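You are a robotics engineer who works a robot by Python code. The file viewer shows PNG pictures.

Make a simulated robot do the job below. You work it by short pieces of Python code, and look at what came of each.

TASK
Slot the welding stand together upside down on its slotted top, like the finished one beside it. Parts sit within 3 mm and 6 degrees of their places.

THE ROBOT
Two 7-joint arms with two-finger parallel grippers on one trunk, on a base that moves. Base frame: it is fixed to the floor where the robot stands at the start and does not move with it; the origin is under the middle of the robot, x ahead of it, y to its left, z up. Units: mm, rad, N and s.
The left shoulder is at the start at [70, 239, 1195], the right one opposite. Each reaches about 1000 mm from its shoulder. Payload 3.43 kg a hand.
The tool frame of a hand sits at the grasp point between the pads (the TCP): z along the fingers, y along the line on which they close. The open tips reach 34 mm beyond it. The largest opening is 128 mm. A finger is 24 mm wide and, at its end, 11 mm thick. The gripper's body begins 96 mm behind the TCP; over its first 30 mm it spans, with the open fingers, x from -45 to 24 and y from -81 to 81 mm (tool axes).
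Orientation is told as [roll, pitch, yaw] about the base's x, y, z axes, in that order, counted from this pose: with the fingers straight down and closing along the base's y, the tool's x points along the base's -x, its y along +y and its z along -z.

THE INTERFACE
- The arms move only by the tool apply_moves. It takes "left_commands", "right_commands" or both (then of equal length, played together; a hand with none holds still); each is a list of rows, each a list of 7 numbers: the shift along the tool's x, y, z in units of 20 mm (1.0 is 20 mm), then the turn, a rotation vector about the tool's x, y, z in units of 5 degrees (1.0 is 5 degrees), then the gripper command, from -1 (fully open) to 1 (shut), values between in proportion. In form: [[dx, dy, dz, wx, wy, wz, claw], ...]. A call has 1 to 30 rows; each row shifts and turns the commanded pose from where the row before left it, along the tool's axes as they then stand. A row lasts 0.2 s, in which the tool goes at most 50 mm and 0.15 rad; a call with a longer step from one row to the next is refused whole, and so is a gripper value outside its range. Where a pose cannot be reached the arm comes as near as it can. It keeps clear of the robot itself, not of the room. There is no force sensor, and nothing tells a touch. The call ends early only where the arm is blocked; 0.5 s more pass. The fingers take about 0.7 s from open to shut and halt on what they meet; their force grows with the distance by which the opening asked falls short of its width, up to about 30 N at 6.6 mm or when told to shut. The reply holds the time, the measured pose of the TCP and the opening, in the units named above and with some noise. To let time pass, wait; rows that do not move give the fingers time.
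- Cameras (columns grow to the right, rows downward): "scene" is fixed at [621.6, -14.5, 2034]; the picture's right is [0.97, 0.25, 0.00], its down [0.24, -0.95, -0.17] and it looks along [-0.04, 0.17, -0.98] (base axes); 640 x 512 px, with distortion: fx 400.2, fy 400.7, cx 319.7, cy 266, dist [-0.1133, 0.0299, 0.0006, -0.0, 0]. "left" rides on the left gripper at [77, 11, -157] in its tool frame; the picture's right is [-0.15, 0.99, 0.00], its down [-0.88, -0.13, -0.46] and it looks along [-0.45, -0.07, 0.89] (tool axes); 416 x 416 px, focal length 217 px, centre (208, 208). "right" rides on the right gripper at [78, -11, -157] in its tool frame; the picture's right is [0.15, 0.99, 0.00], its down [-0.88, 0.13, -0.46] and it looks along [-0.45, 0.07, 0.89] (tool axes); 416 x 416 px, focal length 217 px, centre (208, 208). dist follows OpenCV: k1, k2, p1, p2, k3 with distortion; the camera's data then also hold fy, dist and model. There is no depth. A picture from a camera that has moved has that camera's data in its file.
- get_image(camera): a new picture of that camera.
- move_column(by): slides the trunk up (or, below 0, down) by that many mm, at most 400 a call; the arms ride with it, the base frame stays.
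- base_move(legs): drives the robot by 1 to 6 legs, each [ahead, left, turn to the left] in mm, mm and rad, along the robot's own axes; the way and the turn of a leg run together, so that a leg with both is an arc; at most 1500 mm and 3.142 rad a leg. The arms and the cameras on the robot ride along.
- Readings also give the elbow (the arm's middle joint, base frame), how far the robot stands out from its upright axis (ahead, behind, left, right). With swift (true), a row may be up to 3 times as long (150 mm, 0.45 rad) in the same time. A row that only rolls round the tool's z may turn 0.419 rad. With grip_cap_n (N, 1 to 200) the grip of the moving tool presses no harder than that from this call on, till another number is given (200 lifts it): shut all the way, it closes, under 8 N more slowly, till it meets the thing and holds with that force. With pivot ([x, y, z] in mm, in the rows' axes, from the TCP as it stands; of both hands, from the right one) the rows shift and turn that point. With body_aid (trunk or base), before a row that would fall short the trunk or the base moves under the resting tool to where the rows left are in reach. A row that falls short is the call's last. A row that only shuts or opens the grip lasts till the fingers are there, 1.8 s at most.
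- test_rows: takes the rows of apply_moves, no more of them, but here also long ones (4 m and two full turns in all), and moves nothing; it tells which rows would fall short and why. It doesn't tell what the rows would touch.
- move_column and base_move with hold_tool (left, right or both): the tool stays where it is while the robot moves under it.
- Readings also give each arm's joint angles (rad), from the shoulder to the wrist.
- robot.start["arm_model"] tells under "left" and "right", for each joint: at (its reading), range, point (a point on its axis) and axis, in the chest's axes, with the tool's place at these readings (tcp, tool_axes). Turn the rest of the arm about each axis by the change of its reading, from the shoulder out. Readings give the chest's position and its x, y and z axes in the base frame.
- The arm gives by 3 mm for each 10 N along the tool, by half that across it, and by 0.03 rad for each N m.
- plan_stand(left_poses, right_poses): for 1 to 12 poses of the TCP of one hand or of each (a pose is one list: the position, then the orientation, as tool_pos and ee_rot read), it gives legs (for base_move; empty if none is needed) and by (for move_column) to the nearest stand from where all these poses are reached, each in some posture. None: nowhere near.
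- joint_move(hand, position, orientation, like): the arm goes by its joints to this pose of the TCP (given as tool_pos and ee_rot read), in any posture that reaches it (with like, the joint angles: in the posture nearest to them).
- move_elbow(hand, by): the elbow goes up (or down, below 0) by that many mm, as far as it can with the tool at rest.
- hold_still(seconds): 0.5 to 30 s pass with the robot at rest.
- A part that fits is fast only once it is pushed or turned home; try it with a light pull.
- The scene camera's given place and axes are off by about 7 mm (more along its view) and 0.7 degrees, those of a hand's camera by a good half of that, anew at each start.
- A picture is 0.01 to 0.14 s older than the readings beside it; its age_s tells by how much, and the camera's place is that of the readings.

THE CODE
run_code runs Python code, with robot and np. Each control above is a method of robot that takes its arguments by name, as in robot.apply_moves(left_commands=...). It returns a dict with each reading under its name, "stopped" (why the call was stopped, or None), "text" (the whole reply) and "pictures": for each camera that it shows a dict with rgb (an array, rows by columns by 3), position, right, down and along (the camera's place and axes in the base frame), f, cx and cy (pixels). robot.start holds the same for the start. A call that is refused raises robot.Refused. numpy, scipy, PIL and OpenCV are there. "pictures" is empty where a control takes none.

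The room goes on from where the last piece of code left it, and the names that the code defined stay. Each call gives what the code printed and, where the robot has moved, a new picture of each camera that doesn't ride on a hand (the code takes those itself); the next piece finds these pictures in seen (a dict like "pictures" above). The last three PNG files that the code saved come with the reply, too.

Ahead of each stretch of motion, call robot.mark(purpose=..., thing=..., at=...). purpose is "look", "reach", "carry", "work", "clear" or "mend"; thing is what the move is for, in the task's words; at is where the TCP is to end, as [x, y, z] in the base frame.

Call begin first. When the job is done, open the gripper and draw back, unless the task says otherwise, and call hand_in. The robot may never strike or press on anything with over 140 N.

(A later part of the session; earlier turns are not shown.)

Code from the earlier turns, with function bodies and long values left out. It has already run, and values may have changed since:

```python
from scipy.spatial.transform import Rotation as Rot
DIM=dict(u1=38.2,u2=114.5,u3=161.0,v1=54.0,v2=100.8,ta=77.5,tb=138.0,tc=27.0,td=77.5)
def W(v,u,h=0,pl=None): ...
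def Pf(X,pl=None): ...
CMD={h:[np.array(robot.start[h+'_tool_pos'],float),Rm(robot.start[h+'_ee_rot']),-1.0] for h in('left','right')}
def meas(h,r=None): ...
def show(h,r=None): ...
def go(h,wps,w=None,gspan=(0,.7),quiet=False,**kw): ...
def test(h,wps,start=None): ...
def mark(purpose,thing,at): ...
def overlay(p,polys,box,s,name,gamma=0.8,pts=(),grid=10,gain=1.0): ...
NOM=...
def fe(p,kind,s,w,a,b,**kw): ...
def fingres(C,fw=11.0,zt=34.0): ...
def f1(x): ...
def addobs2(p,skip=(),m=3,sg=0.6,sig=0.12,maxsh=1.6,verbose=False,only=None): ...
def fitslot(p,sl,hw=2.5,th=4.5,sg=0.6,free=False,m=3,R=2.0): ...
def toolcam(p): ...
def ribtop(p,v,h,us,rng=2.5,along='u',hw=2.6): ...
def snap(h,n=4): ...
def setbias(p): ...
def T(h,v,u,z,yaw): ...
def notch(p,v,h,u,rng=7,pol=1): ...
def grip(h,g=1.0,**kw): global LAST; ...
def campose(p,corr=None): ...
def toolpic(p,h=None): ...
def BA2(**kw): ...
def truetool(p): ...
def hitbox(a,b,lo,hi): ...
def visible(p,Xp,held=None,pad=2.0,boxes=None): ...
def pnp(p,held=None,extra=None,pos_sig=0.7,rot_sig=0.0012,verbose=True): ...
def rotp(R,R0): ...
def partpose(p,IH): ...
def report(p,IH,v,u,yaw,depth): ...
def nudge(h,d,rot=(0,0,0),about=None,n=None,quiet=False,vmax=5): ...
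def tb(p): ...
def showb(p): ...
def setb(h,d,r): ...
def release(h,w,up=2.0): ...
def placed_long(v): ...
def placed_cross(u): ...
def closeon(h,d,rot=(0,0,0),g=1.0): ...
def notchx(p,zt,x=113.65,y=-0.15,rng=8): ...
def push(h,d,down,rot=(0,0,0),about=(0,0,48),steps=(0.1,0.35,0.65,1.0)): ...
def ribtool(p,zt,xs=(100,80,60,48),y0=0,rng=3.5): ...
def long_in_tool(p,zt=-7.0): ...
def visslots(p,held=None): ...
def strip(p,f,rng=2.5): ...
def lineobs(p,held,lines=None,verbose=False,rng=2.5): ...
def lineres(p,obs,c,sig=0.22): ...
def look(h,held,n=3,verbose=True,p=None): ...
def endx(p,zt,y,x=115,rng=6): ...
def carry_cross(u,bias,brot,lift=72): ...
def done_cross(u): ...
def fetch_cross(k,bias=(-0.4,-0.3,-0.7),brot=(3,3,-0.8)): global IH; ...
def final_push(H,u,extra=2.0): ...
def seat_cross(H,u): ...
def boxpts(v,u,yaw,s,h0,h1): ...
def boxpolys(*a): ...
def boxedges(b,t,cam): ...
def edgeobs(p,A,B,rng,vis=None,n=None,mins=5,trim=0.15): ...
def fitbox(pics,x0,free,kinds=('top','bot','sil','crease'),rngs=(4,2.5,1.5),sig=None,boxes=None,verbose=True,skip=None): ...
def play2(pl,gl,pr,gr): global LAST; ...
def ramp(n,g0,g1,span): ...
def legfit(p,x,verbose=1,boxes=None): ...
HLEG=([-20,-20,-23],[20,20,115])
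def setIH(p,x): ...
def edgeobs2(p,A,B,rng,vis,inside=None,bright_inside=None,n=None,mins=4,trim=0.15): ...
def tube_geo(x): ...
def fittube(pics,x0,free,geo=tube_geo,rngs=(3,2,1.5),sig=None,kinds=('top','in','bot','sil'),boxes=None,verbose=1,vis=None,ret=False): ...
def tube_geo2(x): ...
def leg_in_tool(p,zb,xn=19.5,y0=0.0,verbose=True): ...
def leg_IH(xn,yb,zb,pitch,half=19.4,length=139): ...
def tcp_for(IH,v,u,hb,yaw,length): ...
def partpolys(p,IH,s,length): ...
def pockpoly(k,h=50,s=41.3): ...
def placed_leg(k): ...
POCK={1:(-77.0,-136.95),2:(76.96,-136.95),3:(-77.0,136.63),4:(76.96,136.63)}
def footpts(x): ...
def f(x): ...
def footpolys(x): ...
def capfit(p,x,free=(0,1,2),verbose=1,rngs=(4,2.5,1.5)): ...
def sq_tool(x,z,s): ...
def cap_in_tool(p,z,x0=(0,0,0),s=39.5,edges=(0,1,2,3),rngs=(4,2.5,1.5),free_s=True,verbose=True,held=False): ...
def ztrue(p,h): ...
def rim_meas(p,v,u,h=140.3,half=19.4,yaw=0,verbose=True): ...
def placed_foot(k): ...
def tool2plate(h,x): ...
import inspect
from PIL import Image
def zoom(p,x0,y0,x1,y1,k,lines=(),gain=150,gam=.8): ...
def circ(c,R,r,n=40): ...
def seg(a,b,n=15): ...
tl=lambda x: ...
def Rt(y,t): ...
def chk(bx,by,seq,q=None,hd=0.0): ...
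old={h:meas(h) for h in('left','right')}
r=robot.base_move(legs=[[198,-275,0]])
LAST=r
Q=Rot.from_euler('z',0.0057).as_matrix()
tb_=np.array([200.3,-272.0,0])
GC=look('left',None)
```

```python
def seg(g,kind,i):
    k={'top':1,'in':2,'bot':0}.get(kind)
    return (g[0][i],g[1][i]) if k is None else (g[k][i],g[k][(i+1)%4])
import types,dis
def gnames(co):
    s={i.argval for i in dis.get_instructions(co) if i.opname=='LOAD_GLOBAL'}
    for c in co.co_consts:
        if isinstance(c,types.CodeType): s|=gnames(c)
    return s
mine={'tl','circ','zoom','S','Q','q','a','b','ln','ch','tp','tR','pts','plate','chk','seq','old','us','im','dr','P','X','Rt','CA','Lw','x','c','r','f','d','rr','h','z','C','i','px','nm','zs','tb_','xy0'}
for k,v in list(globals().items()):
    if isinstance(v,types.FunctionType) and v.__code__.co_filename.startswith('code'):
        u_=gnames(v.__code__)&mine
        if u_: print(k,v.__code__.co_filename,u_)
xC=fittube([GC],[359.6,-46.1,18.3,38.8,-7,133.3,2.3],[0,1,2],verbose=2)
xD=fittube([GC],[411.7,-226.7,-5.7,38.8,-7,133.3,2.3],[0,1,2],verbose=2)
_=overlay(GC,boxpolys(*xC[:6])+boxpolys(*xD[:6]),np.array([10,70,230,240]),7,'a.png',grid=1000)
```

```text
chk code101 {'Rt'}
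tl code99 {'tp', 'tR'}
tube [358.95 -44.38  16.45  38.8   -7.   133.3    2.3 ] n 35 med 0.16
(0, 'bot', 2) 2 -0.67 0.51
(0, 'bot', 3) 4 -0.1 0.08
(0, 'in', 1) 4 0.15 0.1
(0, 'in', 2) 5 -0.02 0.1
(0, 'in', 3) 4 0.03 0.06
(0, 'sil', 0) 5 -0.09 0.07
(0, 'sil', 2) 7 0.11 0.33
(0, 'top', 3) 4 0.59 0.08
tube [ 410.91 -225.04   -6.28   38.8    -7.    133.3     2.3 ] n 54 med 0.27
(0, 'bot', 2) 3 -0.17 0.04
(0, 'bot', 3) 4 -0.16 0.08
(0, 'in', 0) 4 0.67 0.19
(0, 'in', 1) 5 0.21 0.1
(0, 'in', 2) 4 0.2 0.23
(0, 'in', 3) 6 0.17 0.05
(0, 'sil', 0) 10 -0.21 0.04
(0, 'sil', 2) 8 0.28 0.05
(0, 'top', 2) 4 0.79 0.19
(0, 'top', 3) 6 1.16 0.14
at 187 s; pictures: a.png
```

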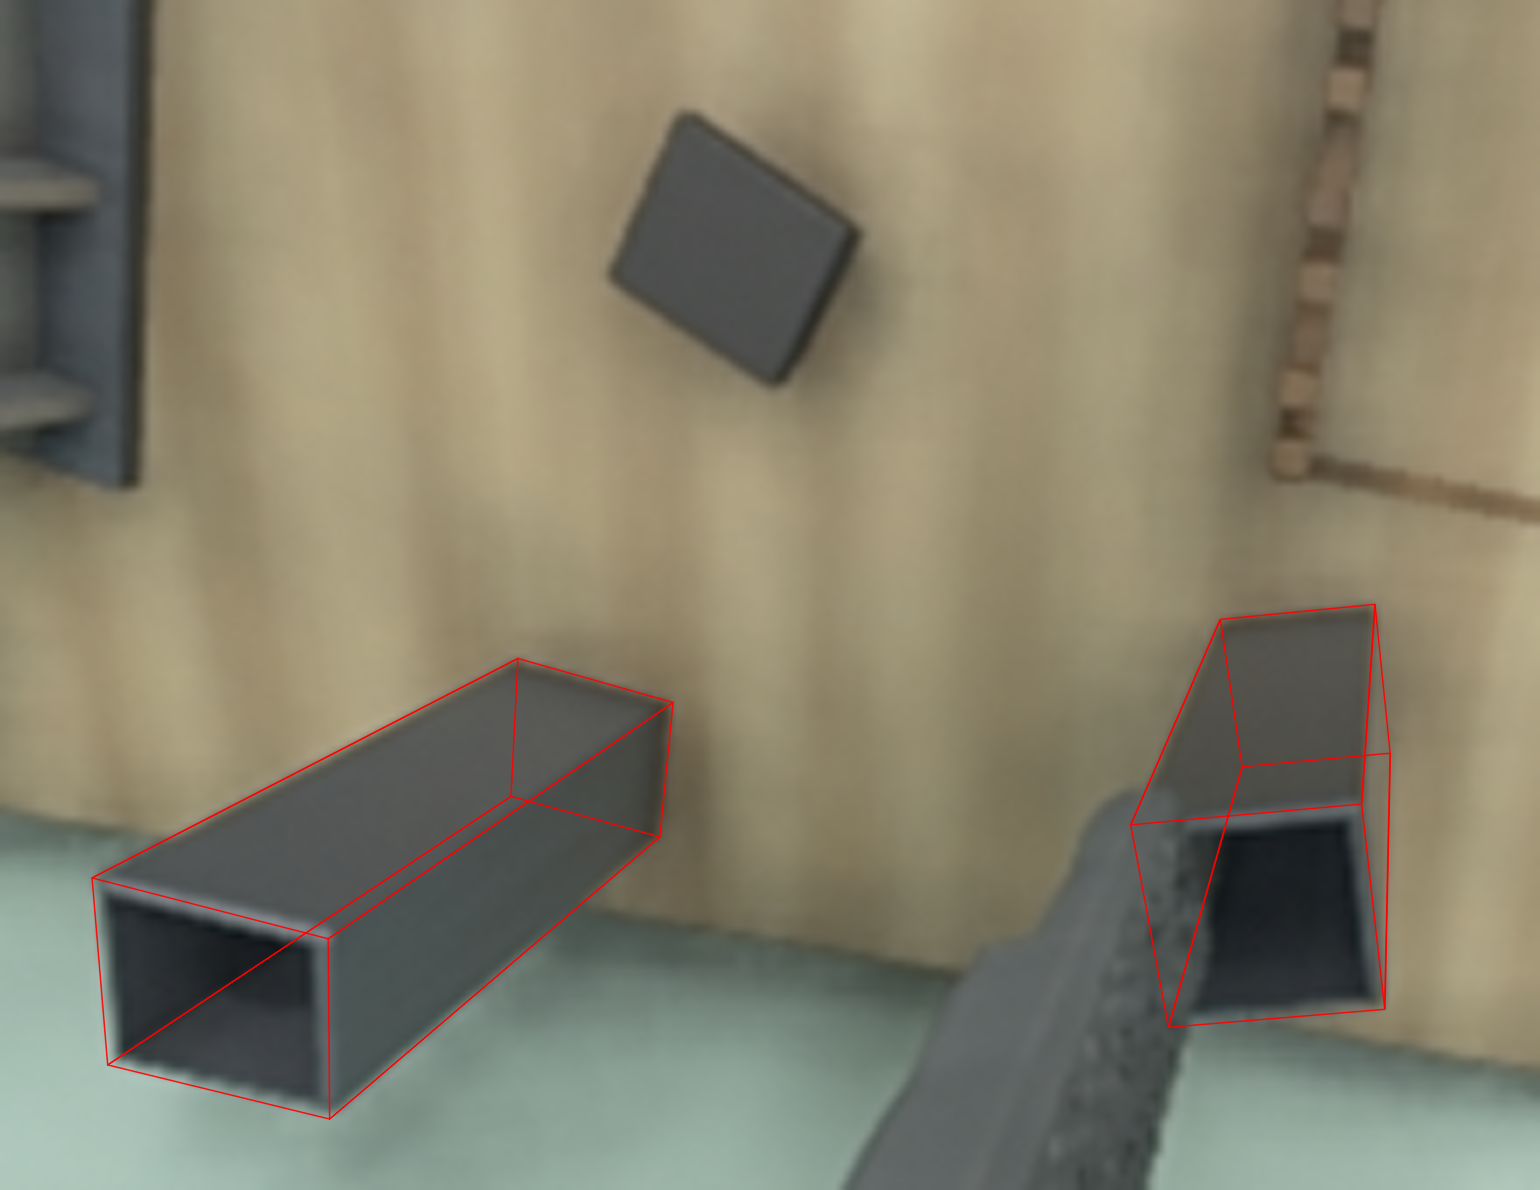

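```python
setb('left',[-1.1,1.6,0],[-4.5,1.8,-0.5])
mark('reach','leg',W(359,-44.4,109))
go('left',[T('left',359,-44.4,186,17),T('left',359,-44.4,109,17)],blend=18,vend=7)
GC2=snap('left',4); showb(GC2)
zb=ztrue(GC2,'left')+7; print('zb',zb)
print(leg_in_tool(GC2,zb))
x2=fittube([GC2],xC,[0,1,2],verbose=2,boxes=[])
_=overlay(GC2,boxpolys(*x2[:6]),np.array([110,90,320,300]),6,'a.png',grid=1000)
```

```text
left t=189.1 vuh=[360.1  -44.19 110.31] rp=[ 0. -1.] yaw=17.15 w=58.1 | meas-cmd [0.   1.81 1.31] rot(mrad) [-4.21  0.84  2.18] stop=None
true [359.27 -44.22 108.5 ] bias [-0.83  1.78 -0.5 ] [-3.11  3.53  1.06]
zb 115.60418565212474
  side -1 [-18.48 -18.74 -18.73 -18.67 -18.65 -18.59 -18.68 -18.73]
  side 1 [19.6  19.74 19.83 19.8  19.73 19.74 19.77 19.78]
  bottom [19.99 19.86 19.96 19.88 19.76 19.76 19.61 19.7  19.56] slope mrad -13.6
(np.float64(19.76220956879284), np.float64(0.5394270145752689), np.float64(38.43654376828067))
tube [358.07 -44.11  16.86  38.8   -7.   133.3    2.3 ] n 63 med 0.2
(0, 'bot', 3) 6 -0.44 0.08
(0, 'in', 0) 8 -0.12 0.1
(0, 'in', 1) 4 1.27 0.06
(0, 'in', 2) 7 -0.1 0.11
(0, 'in', 3) 10 0.17 0.13
(0, 'sil', 0) 9 -0.66 0.12
(0, 'sil', 3) 9 0.17 0.09
(0, 'top', 3) 10 0.07 0.13
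at 189 s; pictures: scene, a.png
```

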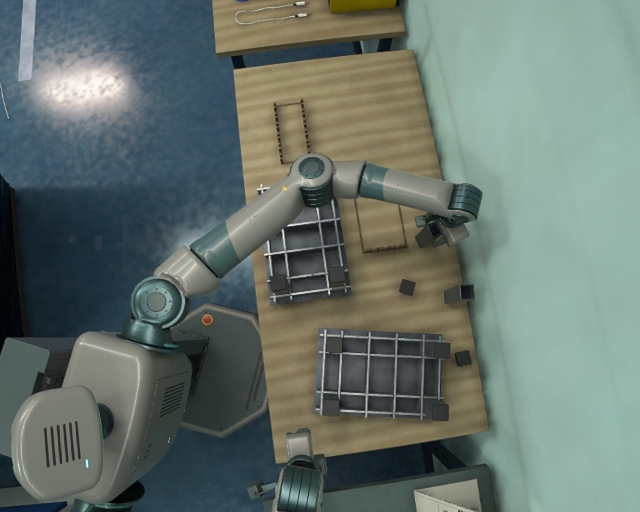

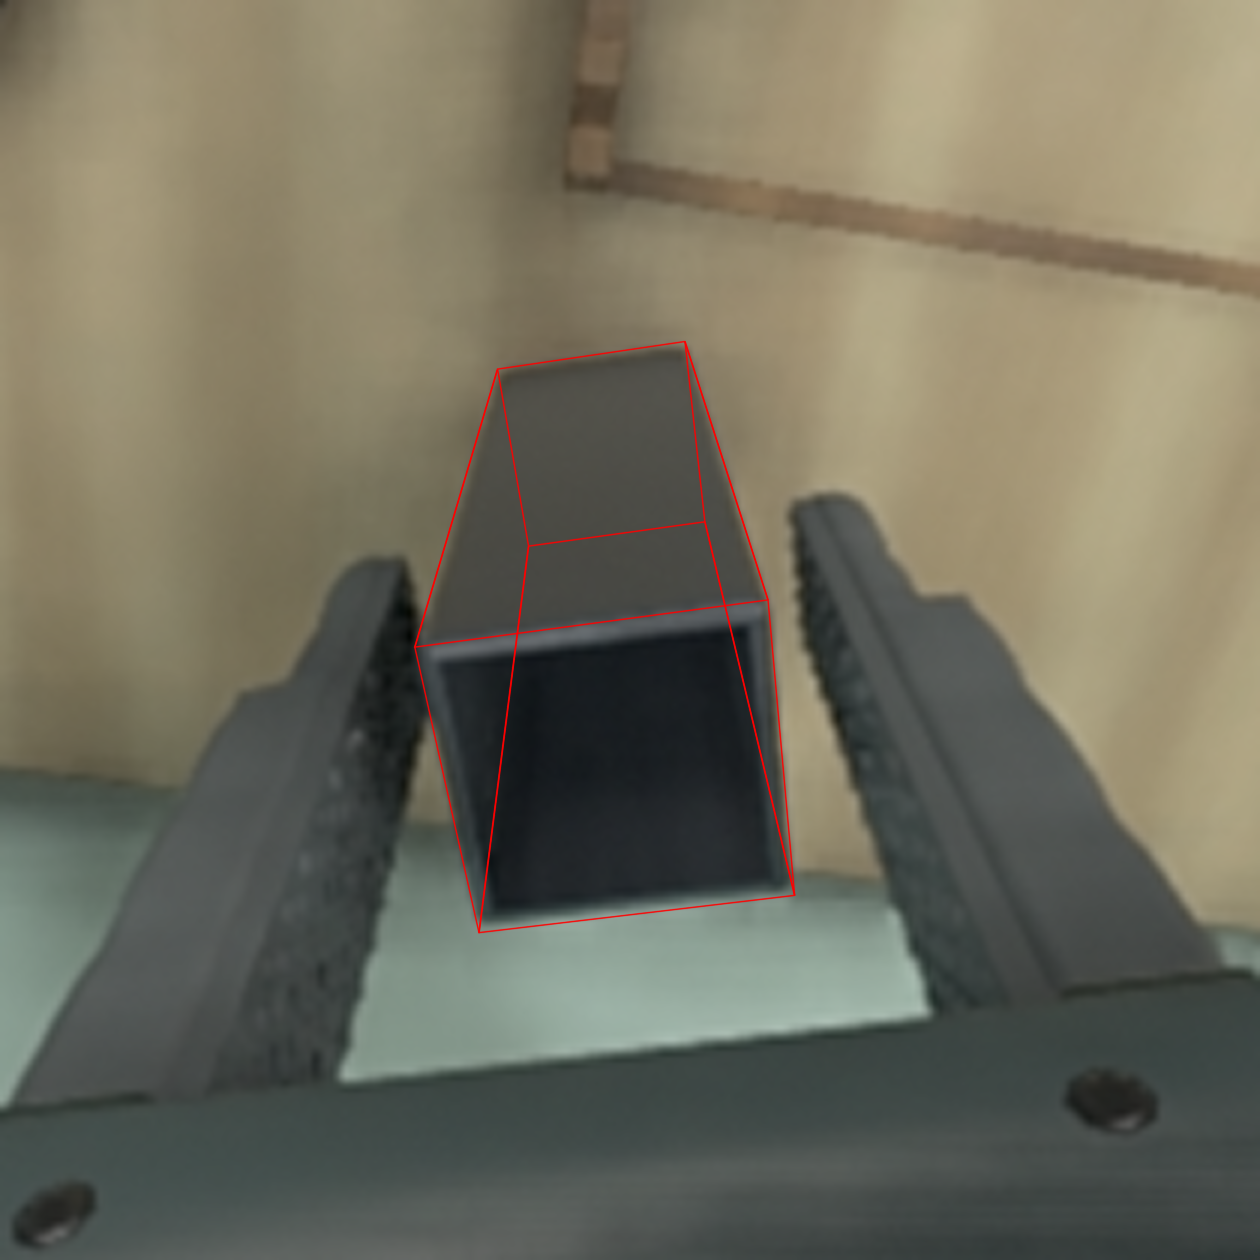

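```python
grip('left',1.0)
GC3=snap('left',4); showb(GC3)
zb=(zb+ztrue(GC3,'left')+7)/2; print('zb',zb)
xn,yb,wd=leg_in_tool(GC3,zb); print(xn,yb,wd)
x3=fittube([GC3],x2,[0,1,2],verbose=2,boxes=[])
t_,R_=truetool(GC3); print('leg axis in tool (top, bottom)',R_.T@(W(x3[0],x3[1],133)-t_),R_.T@(W(x3[0],x3[1],-7)-t_))
_=overlay(GC3,boxpolys(*x3[:6]),np.array([110,90,320,300]),6,'a.png',grid=1000)
```

```text
left t=190.5 vuh=[360.01 -44.15 110.01] rp=[0. 1.] yaw=17.04 w=39.7 | meas-cmd [-0.09  1.85  1.01] rot(mrad) [-4.79  2.75  0.18] stop=None
true [359.18 -45.32 108.59] bias [-0.92  0.68 -0.41] [-4.39  6.02  0.73]
zb 115.56998437868378
  side -1 [-19.19 -19.33 -19.25 -19.17 -19.17 -19.14 -19.06 -19.06]
  side 1 [19.15 19.27 19.36 19.39 19.41 19.37 19.39 19.37]
  bottom [19.5  19.55 19.44 19.6  19.47 19.51 19.48 19.36 19.48] slope mrad -3.0
19.484620549077107 0.09911361264875218 38.53807368932978
tube [358.47 -45.41  17.32  38.8   -7.   133.3    2.3 ] n 51 med 0.14
(0, 'bot', 3) 6 -0.15 0.06
(0, 'in', 0) 3 0.11 0.23
(0, 'in', 1) 2 1.37 0.0
(0, 'in', 2) 5 -0.01 0.1
(0, 'in', 3) 10 0.13 0.18
(0, 'sil', 0) 8 -0.44 0.26
(0, 'sil', 3) 7 0.1 0.08
(0, 'top', 3) 10 0.06 0.12
leg axis in tool (top, bottom) [  0.8    0.16 -24.4 ] [  0.24  -0.03 115.59]
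at 191 s; pictures: scene, a.png
```

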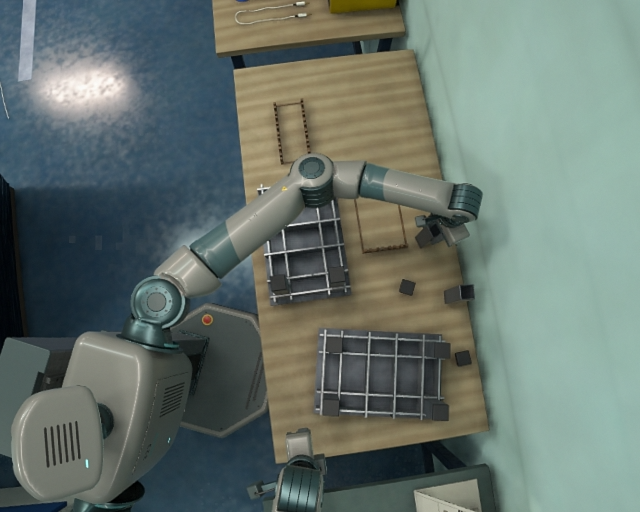

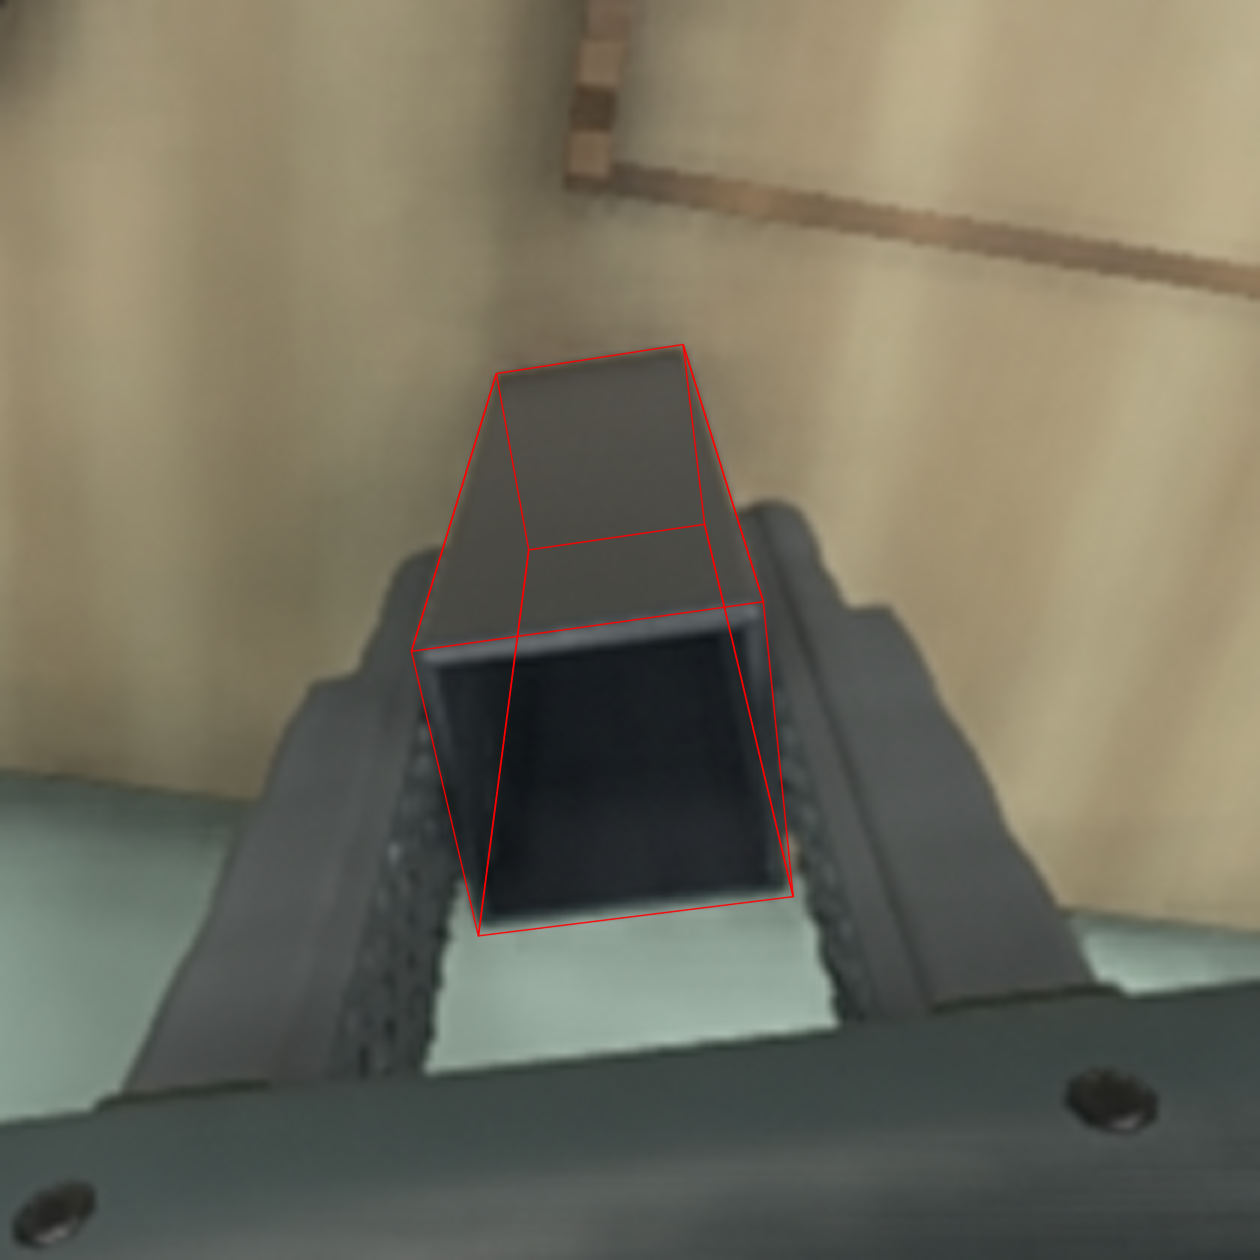

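```python
IH=leg_IH(xn,yb,zb,3.0,half=19.25,length=140); print(IH)
pv,pu=POCK[3]; c=Pf(CMD['left'][0])
setb('left',[-0.5,1.2,-0.3],[-2,1,0])
tp_,R_=tcp_for(IH,pv,pu,54.5,0,140); print(tp_)
wps=[(W(c[0],c[1],190),None),T('left',tp_[0],tp_[1],190,R_),T('left',*tp_,R_)]
_=test('left',wps)
mark('carry','leg',W(*tp_))
go('left',wps,blend=40,vend=6)
H=look('left',HLEG); d,rr=report(H,IH,pv,pu,0,140); showb(H)
print(leg_in_tool(H,zb,xn,yb))
_=overlay(H,[pockpoly(3)] if False else [np.array([W(pv+a,pu+b,50) for a,b in((-20.6,-20.6),(20.6,-20.6),(20.6,20.6),(-20.6,20.6))])],np.array([60,60,360,300]),5,'a.png',grid=1000)
```

```text
[array([  0.65,   0.1 , -24.43]), array([[ 1., -0., -0.],
       [ 0.,  1., -0.],
       [ 0.,  0.,  1.]])]
[-76.42 136.53 170.07]
every row is in reach
left t=195.1 vuh=[-75.92 136.08 170.81] rp=[-1.  5.] yaw=0.08 w=39.8 | meas-cmd [0.   0.75 0.45] rot(mrad) [-3.    3.    1.39] stop=None
pnp slots [] rms 0.45 dc [ 0.06  0.35  0.14 -0.62 -0.08 -0.61]
lines [('u', -100.1, 9, -100.07), ('u', -53.88, 7, -53.82), ('u', 53.82, 5, 53.71), ('v', -113.75, 5, -113.91), ('v', -37.75, 7, -37.86), ('v', -160.15, 3, -160.05), ('v', 113.25, 1, 113.3), ('v', 160.02, 1, 160.02), ('v', 37.95, 3, 38.07)]
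part bottom off [ 0.07 -1.47 54.88] top [-76.6  135.39 194.88] rot mrad [-1.7   2.4   0.06]
true [-76.07 135.25 170.45] bias [-0.15 -0.08  0.08] [-3.7   3.4   0.06]
  side -1 [-18.21 -17.85 -17.8  -17.66 -17.51 -17.41 -17.05 -16.93]
  side 1 [22.03 21.43 21.19 20.9  20.49 20.08 19.64 19.31]
  bottom [21.68 21.68 21.61 21.69 21.58 21.67 21.55 21.7  21.59] slope mrad -1.8
(np.float64(21.667577714345192), np.float64(1.5516906666470778), np.float64(38.28010212611484))
at 195 s; pictures: scene, a.png
```

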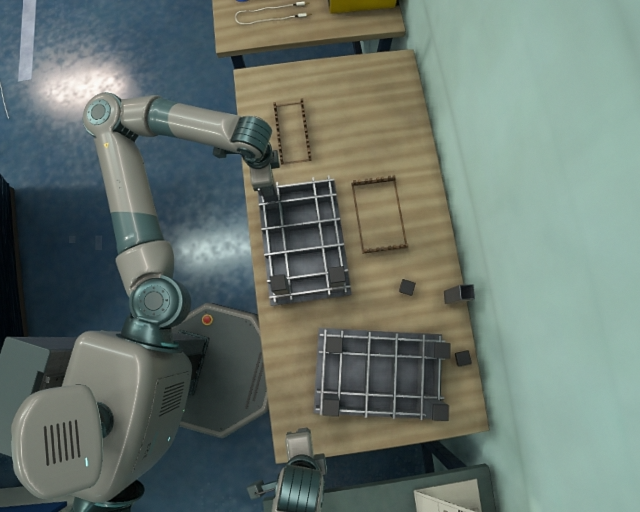

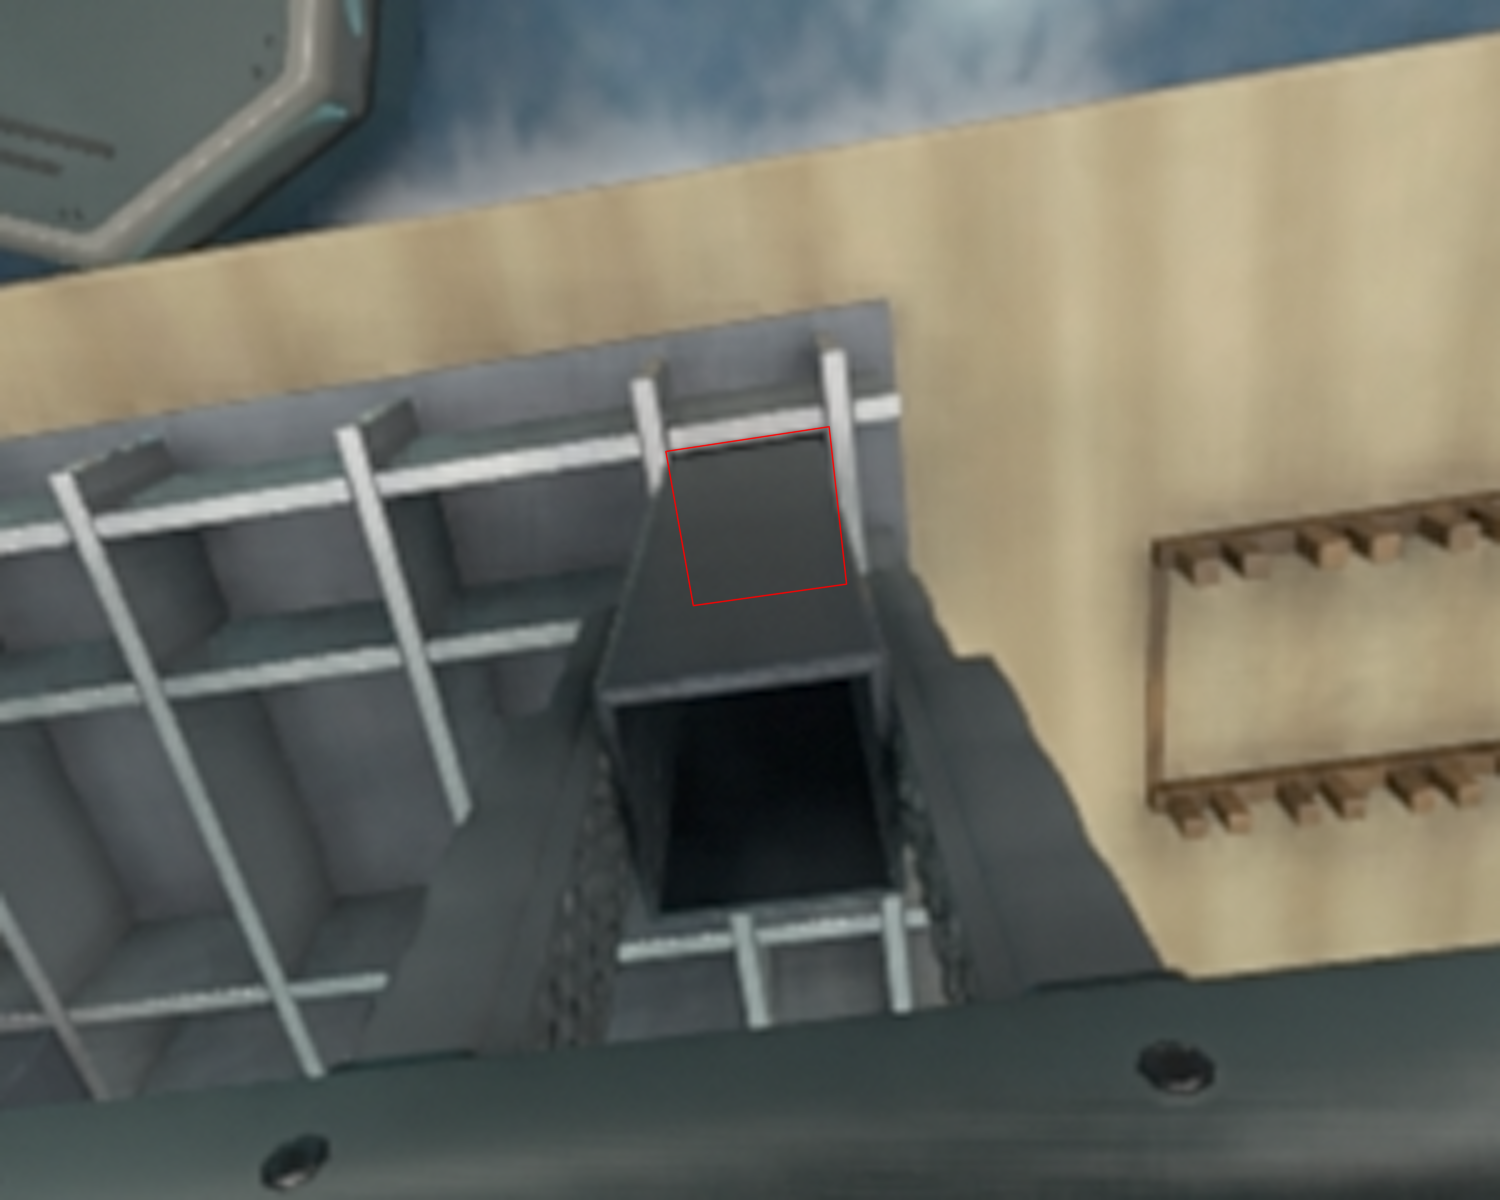

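```python
def heldpolys(IH,half,length):
    sq=np.array([[1,-1,0],[1,1,0],[-1,1,0],[-1,-1,0]],float)*half
    a=IH[0]+sq@IH[1].T; b=a+IH[1][:,2]*length
    return [a,b]+[np.array([x,y]) for x,y in zip(a,b)]
a=overlay(toolpic(GC3),heldpolys(IH,19.25,140),np.array([160,120,260,260]),8,None,grid=1000,gamma=.6)
b=overlay(toolpic(H),heldpolys(IH,19.25,140),np.array([160,120,260,260]),8,None,grid=1000,gamma=.6)
Image.fromarray(np.hstack([a,b])).save('a.png')
```

```text
at 195 s; pictures: a.png
```

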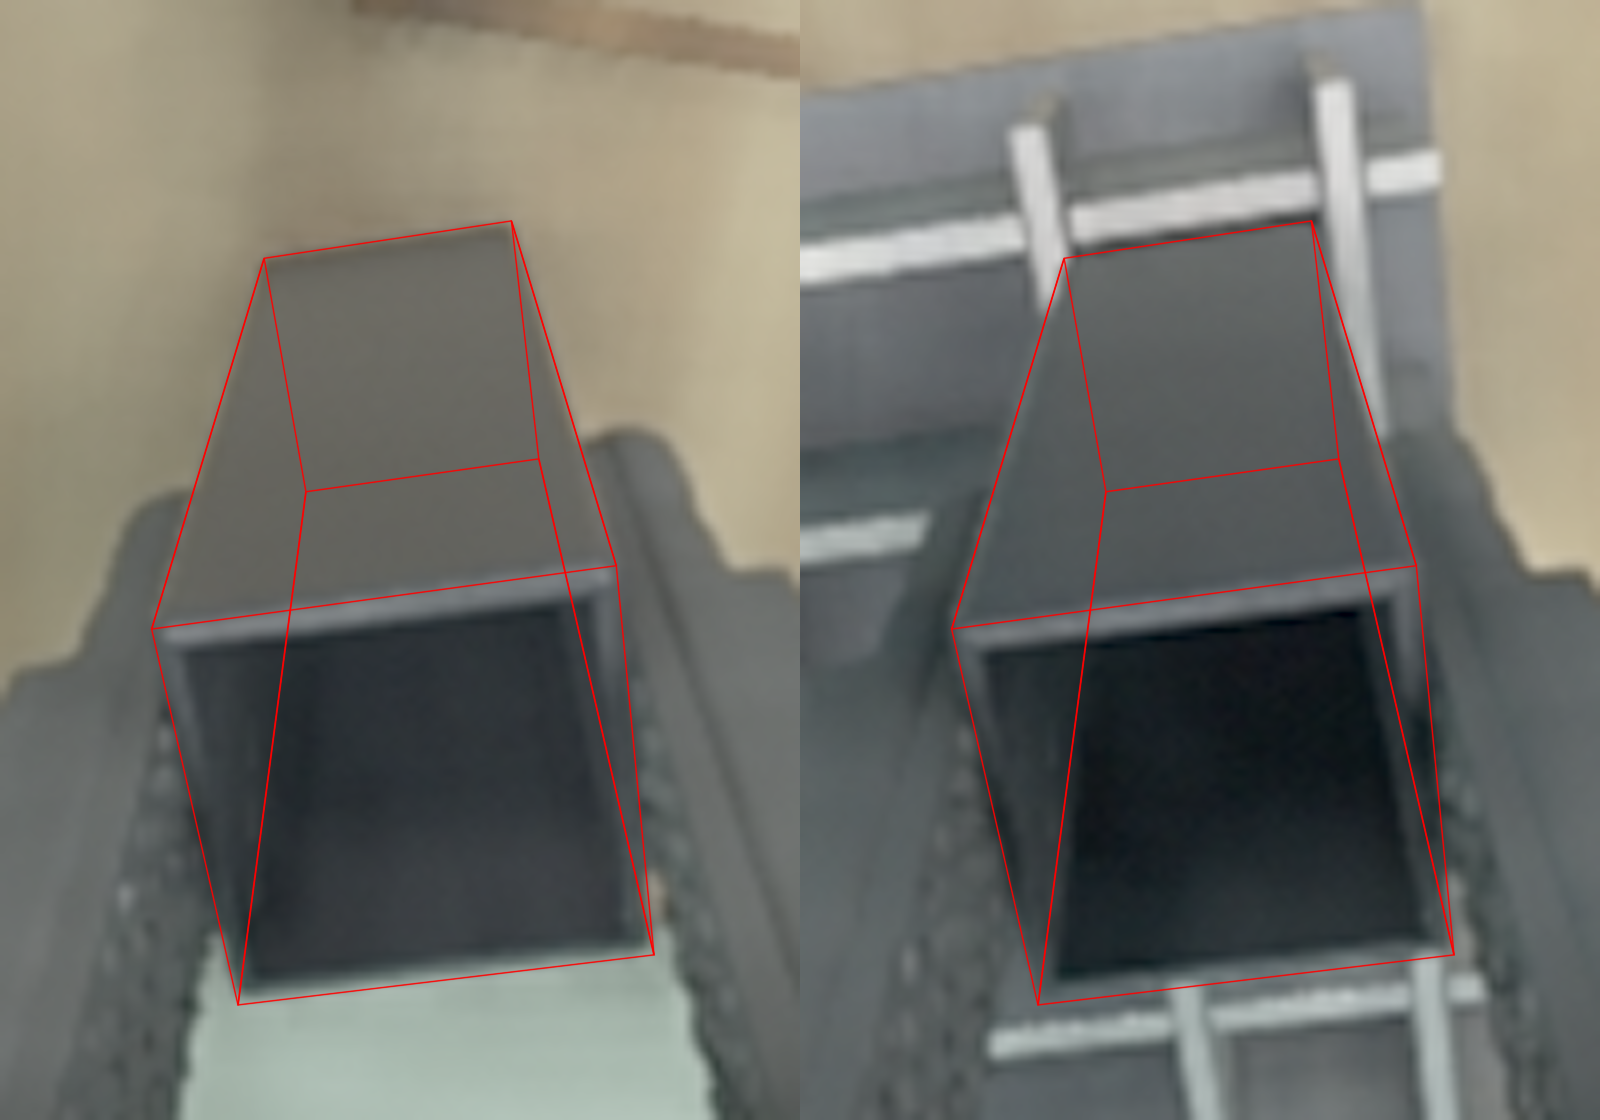

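```python
nudge('left',[0,1.4,-2.2])
H=look('left',HLEG); d,rr=report(H,IH,pv,pu,0,140); showb(H)
```

```text
left t=195.7 vuh=[-76.44 135.86 170.21] rp=[-1.  5.] yaw=0.08 w=39.8 | meas-cmd [-0.52 -0.87  2.05] rot(mrad) [-3.    3.    1.39] stop=None
pnp slots [] rms 0.44 dc [-0.11  0.91  0.68 -0.72  0.03  1.21]
lines [('u', -100.1, 9, -100.08), ('u', -53.88, 7, -53.82), ('u', 53.82, 5, 53.67), ('v', -113.75, 5, -113.92), ('v', -37.75, 7, -37.8), ('v', -160.15, 3, -160.09), ('v', 113.25, 1, 113.13), ('v', 160.02, 1, 160.17), ('v', 37.95, 3, 38.09)]
part bottom off [-0.49 -0.65 53.11] top [-77.23 136.33 193.11] rot mrad [-2.56  1.92  0.11]
true [-76.69 136.17 168.68] bias [-0.77 -0.56  0.51] [-4.56  2.92  0.11]
at 196 s; pictures: scene
```

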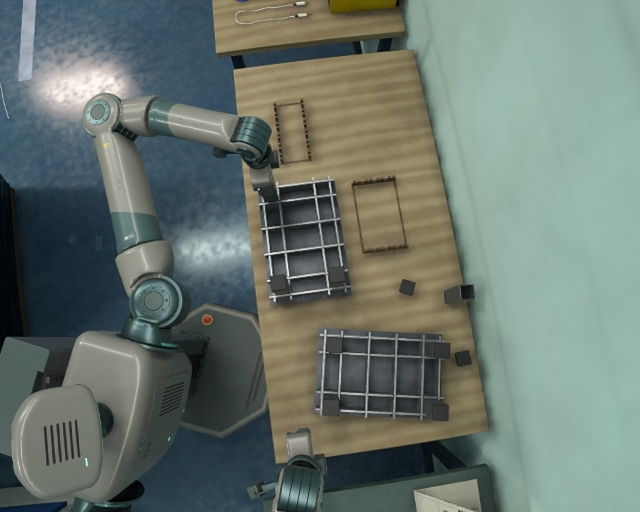

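```python
mark('work','leg',W(pv,pu,117))
push('left',[0.45,0.6],8.6,steps=(.12,.4,.7,1))
H=look('left',HLEG); d,rr=report(H,IH,pv,pu,0,140); showb(H)
b=overlay(toolpic(H),heldpolys(IH,19.25,140),np.array([160,120,260,260]),8,'a.png',grid=1000,gamma=.6)
```

```text
left t=196.8 vuh=[-74.42 137.63 161.11] rp=[-2.  6.] yaw=0.14 w=39.8 | meas-cmd [1.04 0.3  1.55] rot(mrad) [-4.    4.    2.39] stop=None
pnp slots [] rms 0.41 dc [-0.77  1.71  0.7  -1.42 -0.1  -1.27]
lines [('u', -100.1, 9, -100.13), ('u', -53.88, 7, -53.83), ('u', 53.82, 5, 53.71), ('v', -113.75, 5, -113.95), ('v', -37.75, 7, -37.77), ('v', -160.15, 3, -160.11), ('v', 37.95, 3, 38.19)]
part bottom off [ 0.12  0.29 44.08] top [-76.29 137.32 184.07] rot mrad [-2.87  4.18 -0.13]
true [-75.81 137.15 159.64] bias [-0.34 -0.18  0.07] [-4.87  5.18 -0.13]
at 197 s; pictures: scene, a.png
```

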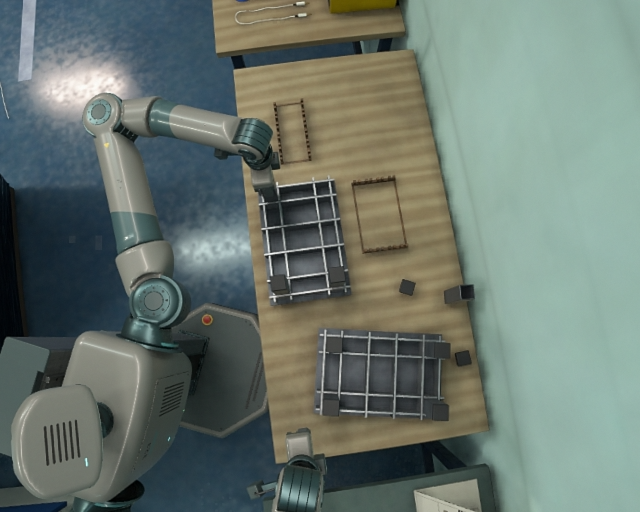

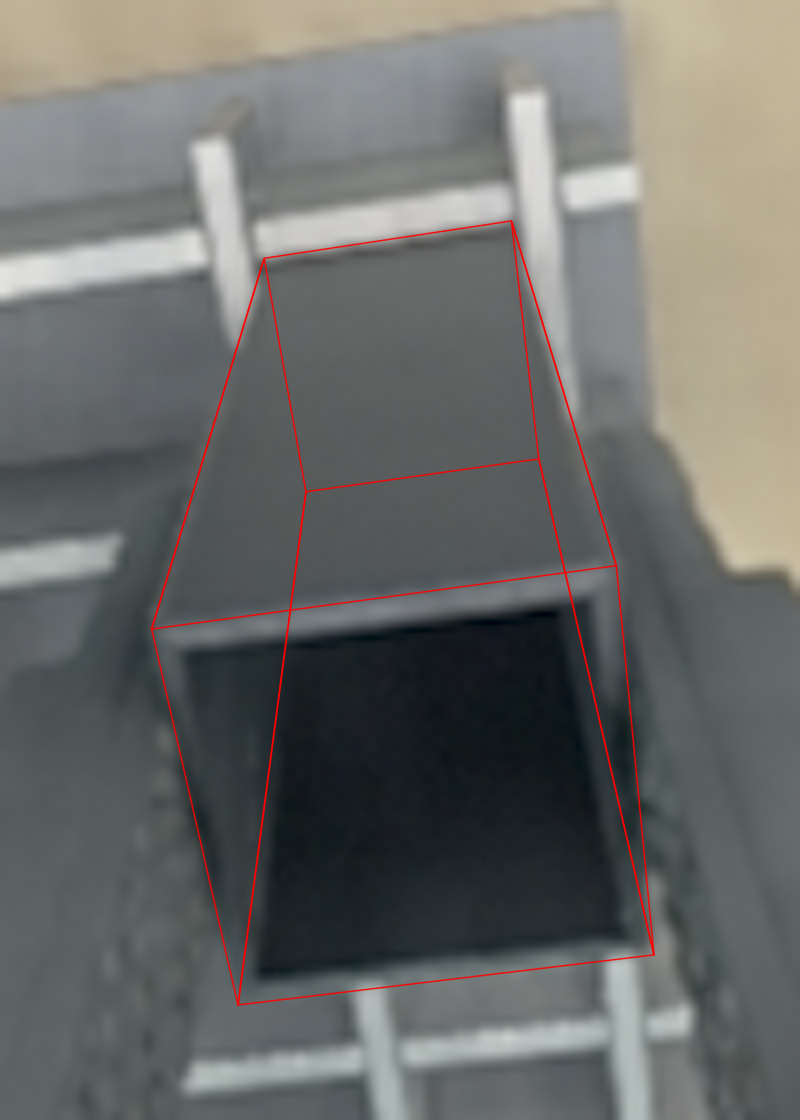

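```python
push('left',[-0.3,-0.3],d[2]+1.8,steps=(.1,.28,.48,.68,.84,.94,1))
H=look('left',HLEG); d,rr=report(H,IH,pv,pu,0,140); showb(H)
RIM=globals().get('RIM',{})
RIM[3]=fittube([H],[pv,pu,0,38.8,0,140.6,2.3],[0,1,2],kinds=('top','in'),verbose=2)
b=overlay(toolpic(H),heldpolys(IH,19.25,140),np.array([130,100,290,280]),7,'a.png',grid=1000,gamma=.6)
```

```text
left t=198.6 vuh=[-78.01 138.11 118.41] rp=[0. 4.] yaw=0.02 w=39.8 | meas-cmd [-2.24  1.08  4.72] rot(mrad) [-2.    2.    0.38] stop=None
pnp slots [] rms 0.31 dc [0.44 0.6  0.16 0.01 0.7  0.45]
lines [('u', -100.1, 8, -100.11), ('u', -53.88, 7, -53.91), ('v', -113.75, 4, -113.79), ('v', -37.75, 6, -37.76), ('v', 113.25, 1, 113.15), ('v', 37.95, 3, 38.09)]
part bottom off [-1.   -0.58  1.25] top [-77.96 136.3  141.24] rot mrad [-1.75  0.29  0.  ]
true [-77.38 136.16 116.81] bias [-1.62 -0.88  3.12] [-3.75  1.29  0.  ]
tube [-77.55 136.15   0.05  38.8    0.   140.6    2.3 ] n 35 med 0.22
(0, 'in', 0) 2 -0.2 0.68
(0, 'in', 1) 8 0.42 0.11
(0, 'in', 2) 5 0.05 0.69
(0, 'in', 3) 10 0.09 0.1
(0, 'top', 3) 10 0.05 0.18
at 199 s; pictures: scene, a.png
```

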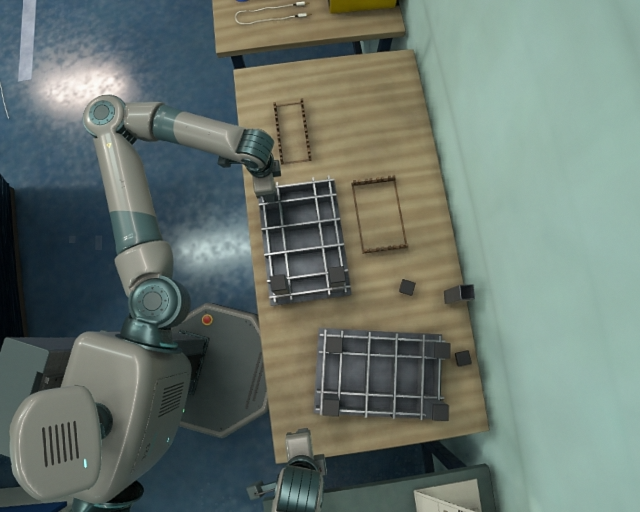

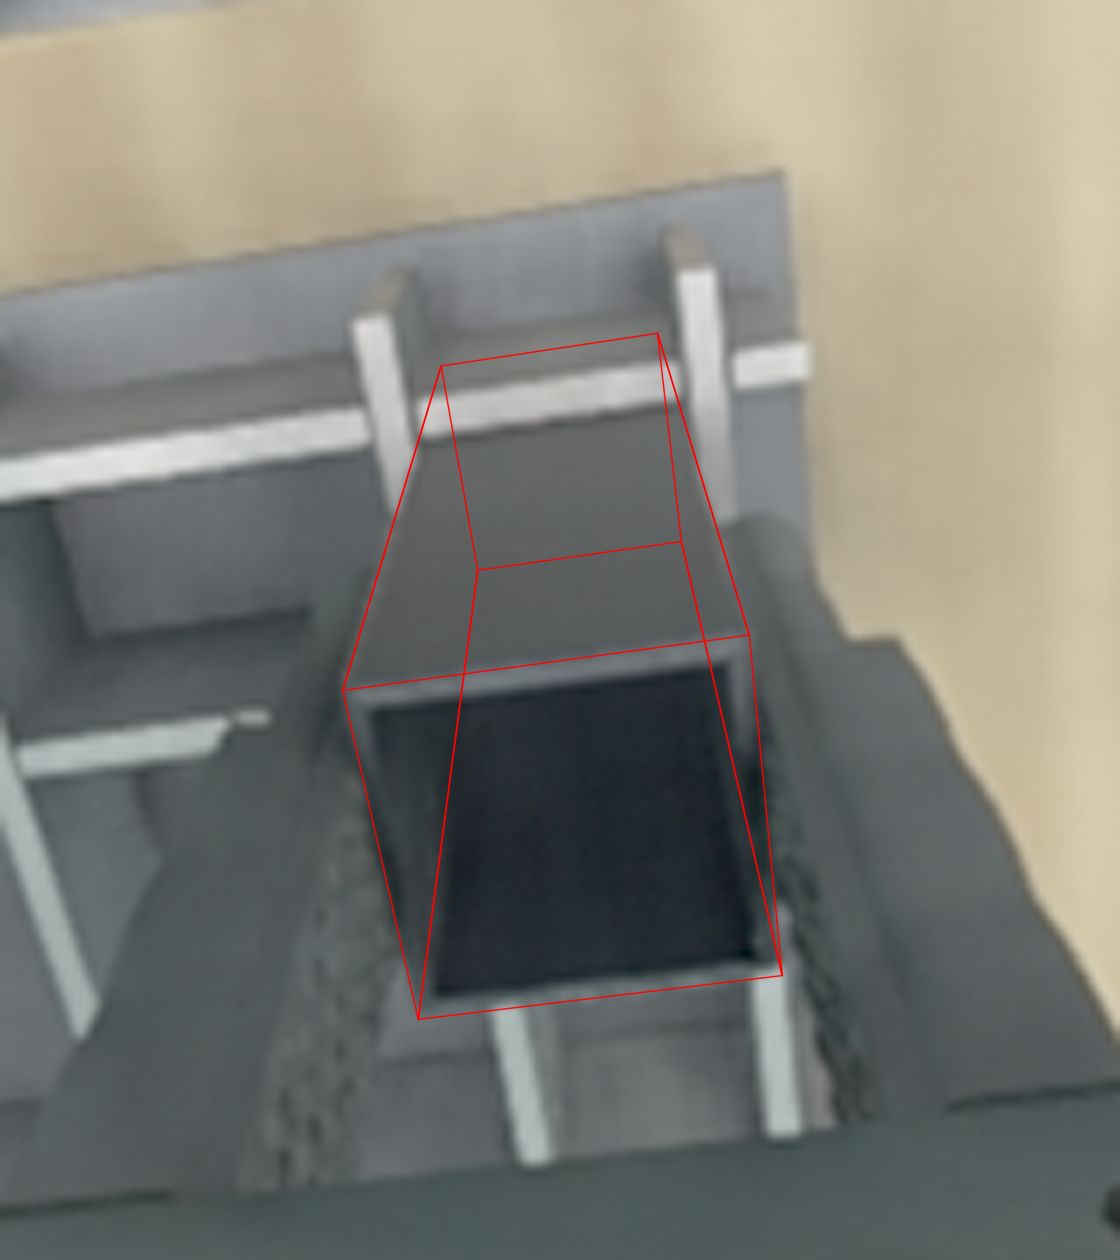

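```python
import contextlib
def Rv(t): return Rot.from_euler('y',t,degrees=True).as_matrix()
@contextlib.contextmanager
def lean(t,h='left'):
    o=NOM[h]; NOM[h]=(Rv(t).T@o[0],Rv(t).T@o[1])
    try: yield
    finally: NOM[h]=o
mark('clear','leg',W(pv,pu,195))
release('left',58,up=3.0); placed_leg(3)
c=Pf(CMD['left'][0])
setb('left',[-0.9,1.5,-0.3],[-4,3,0])
gD=(409.0,-225.0)
wps=[(W(c[0],c[1],200),None),T('left',*gD,190,Rt(-6.2,8)),T('left',*gD,172,Rt(-6.2,8))]
_=test('left',wps)
mark('reach','leg',W(*gD,109))
go('left',wps,blend=30,vend=8)
GD=snap('left',4); showb(GD)
x2=fittube([GD],xD,[0,1,2],verbose=2,boxes=[])
_=overlay(GD,boxpolys(*x2[:6]),np.array([60,60,360,300]),5,'a.png',grid=1000)
```

```text
every row is in reach
left t=205.4 vuh=[ 409.46 -225.56  174.41] rp=[   2. -139.] yaw=-6.05 w=57.6 | meas-cmd [-0.44  0.94  2.11] rot(mrad) [-1.97  3.41  2.88] stop=None
true [ 408.4  -226.52  173.19] bias [-1.5  -0.02  0.89] [-1.15  4.07  0.01]
tube [ 410.54 -225.96   -5.87   38.8    -7.    133.3     2.3 ] n 44 med 0.25
(0, 'bot', 3) 5 -0.3 0.04
(0, 'in', 0) 3 0.26 0.1
(0, 'in', 1) 3 1.14 0.08
(0, 'in', 2) 3 0.01 0.06
(0, 'in', 3) 7 0.02 0.06
(0, 'sil', 0) 8 -0.32 0.12
(0, 'sil', 3) 7 0.19 0.18
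(0, 'top', 3) 8 0.32 0.14
at 205 s; pictures: scene, a.png
```

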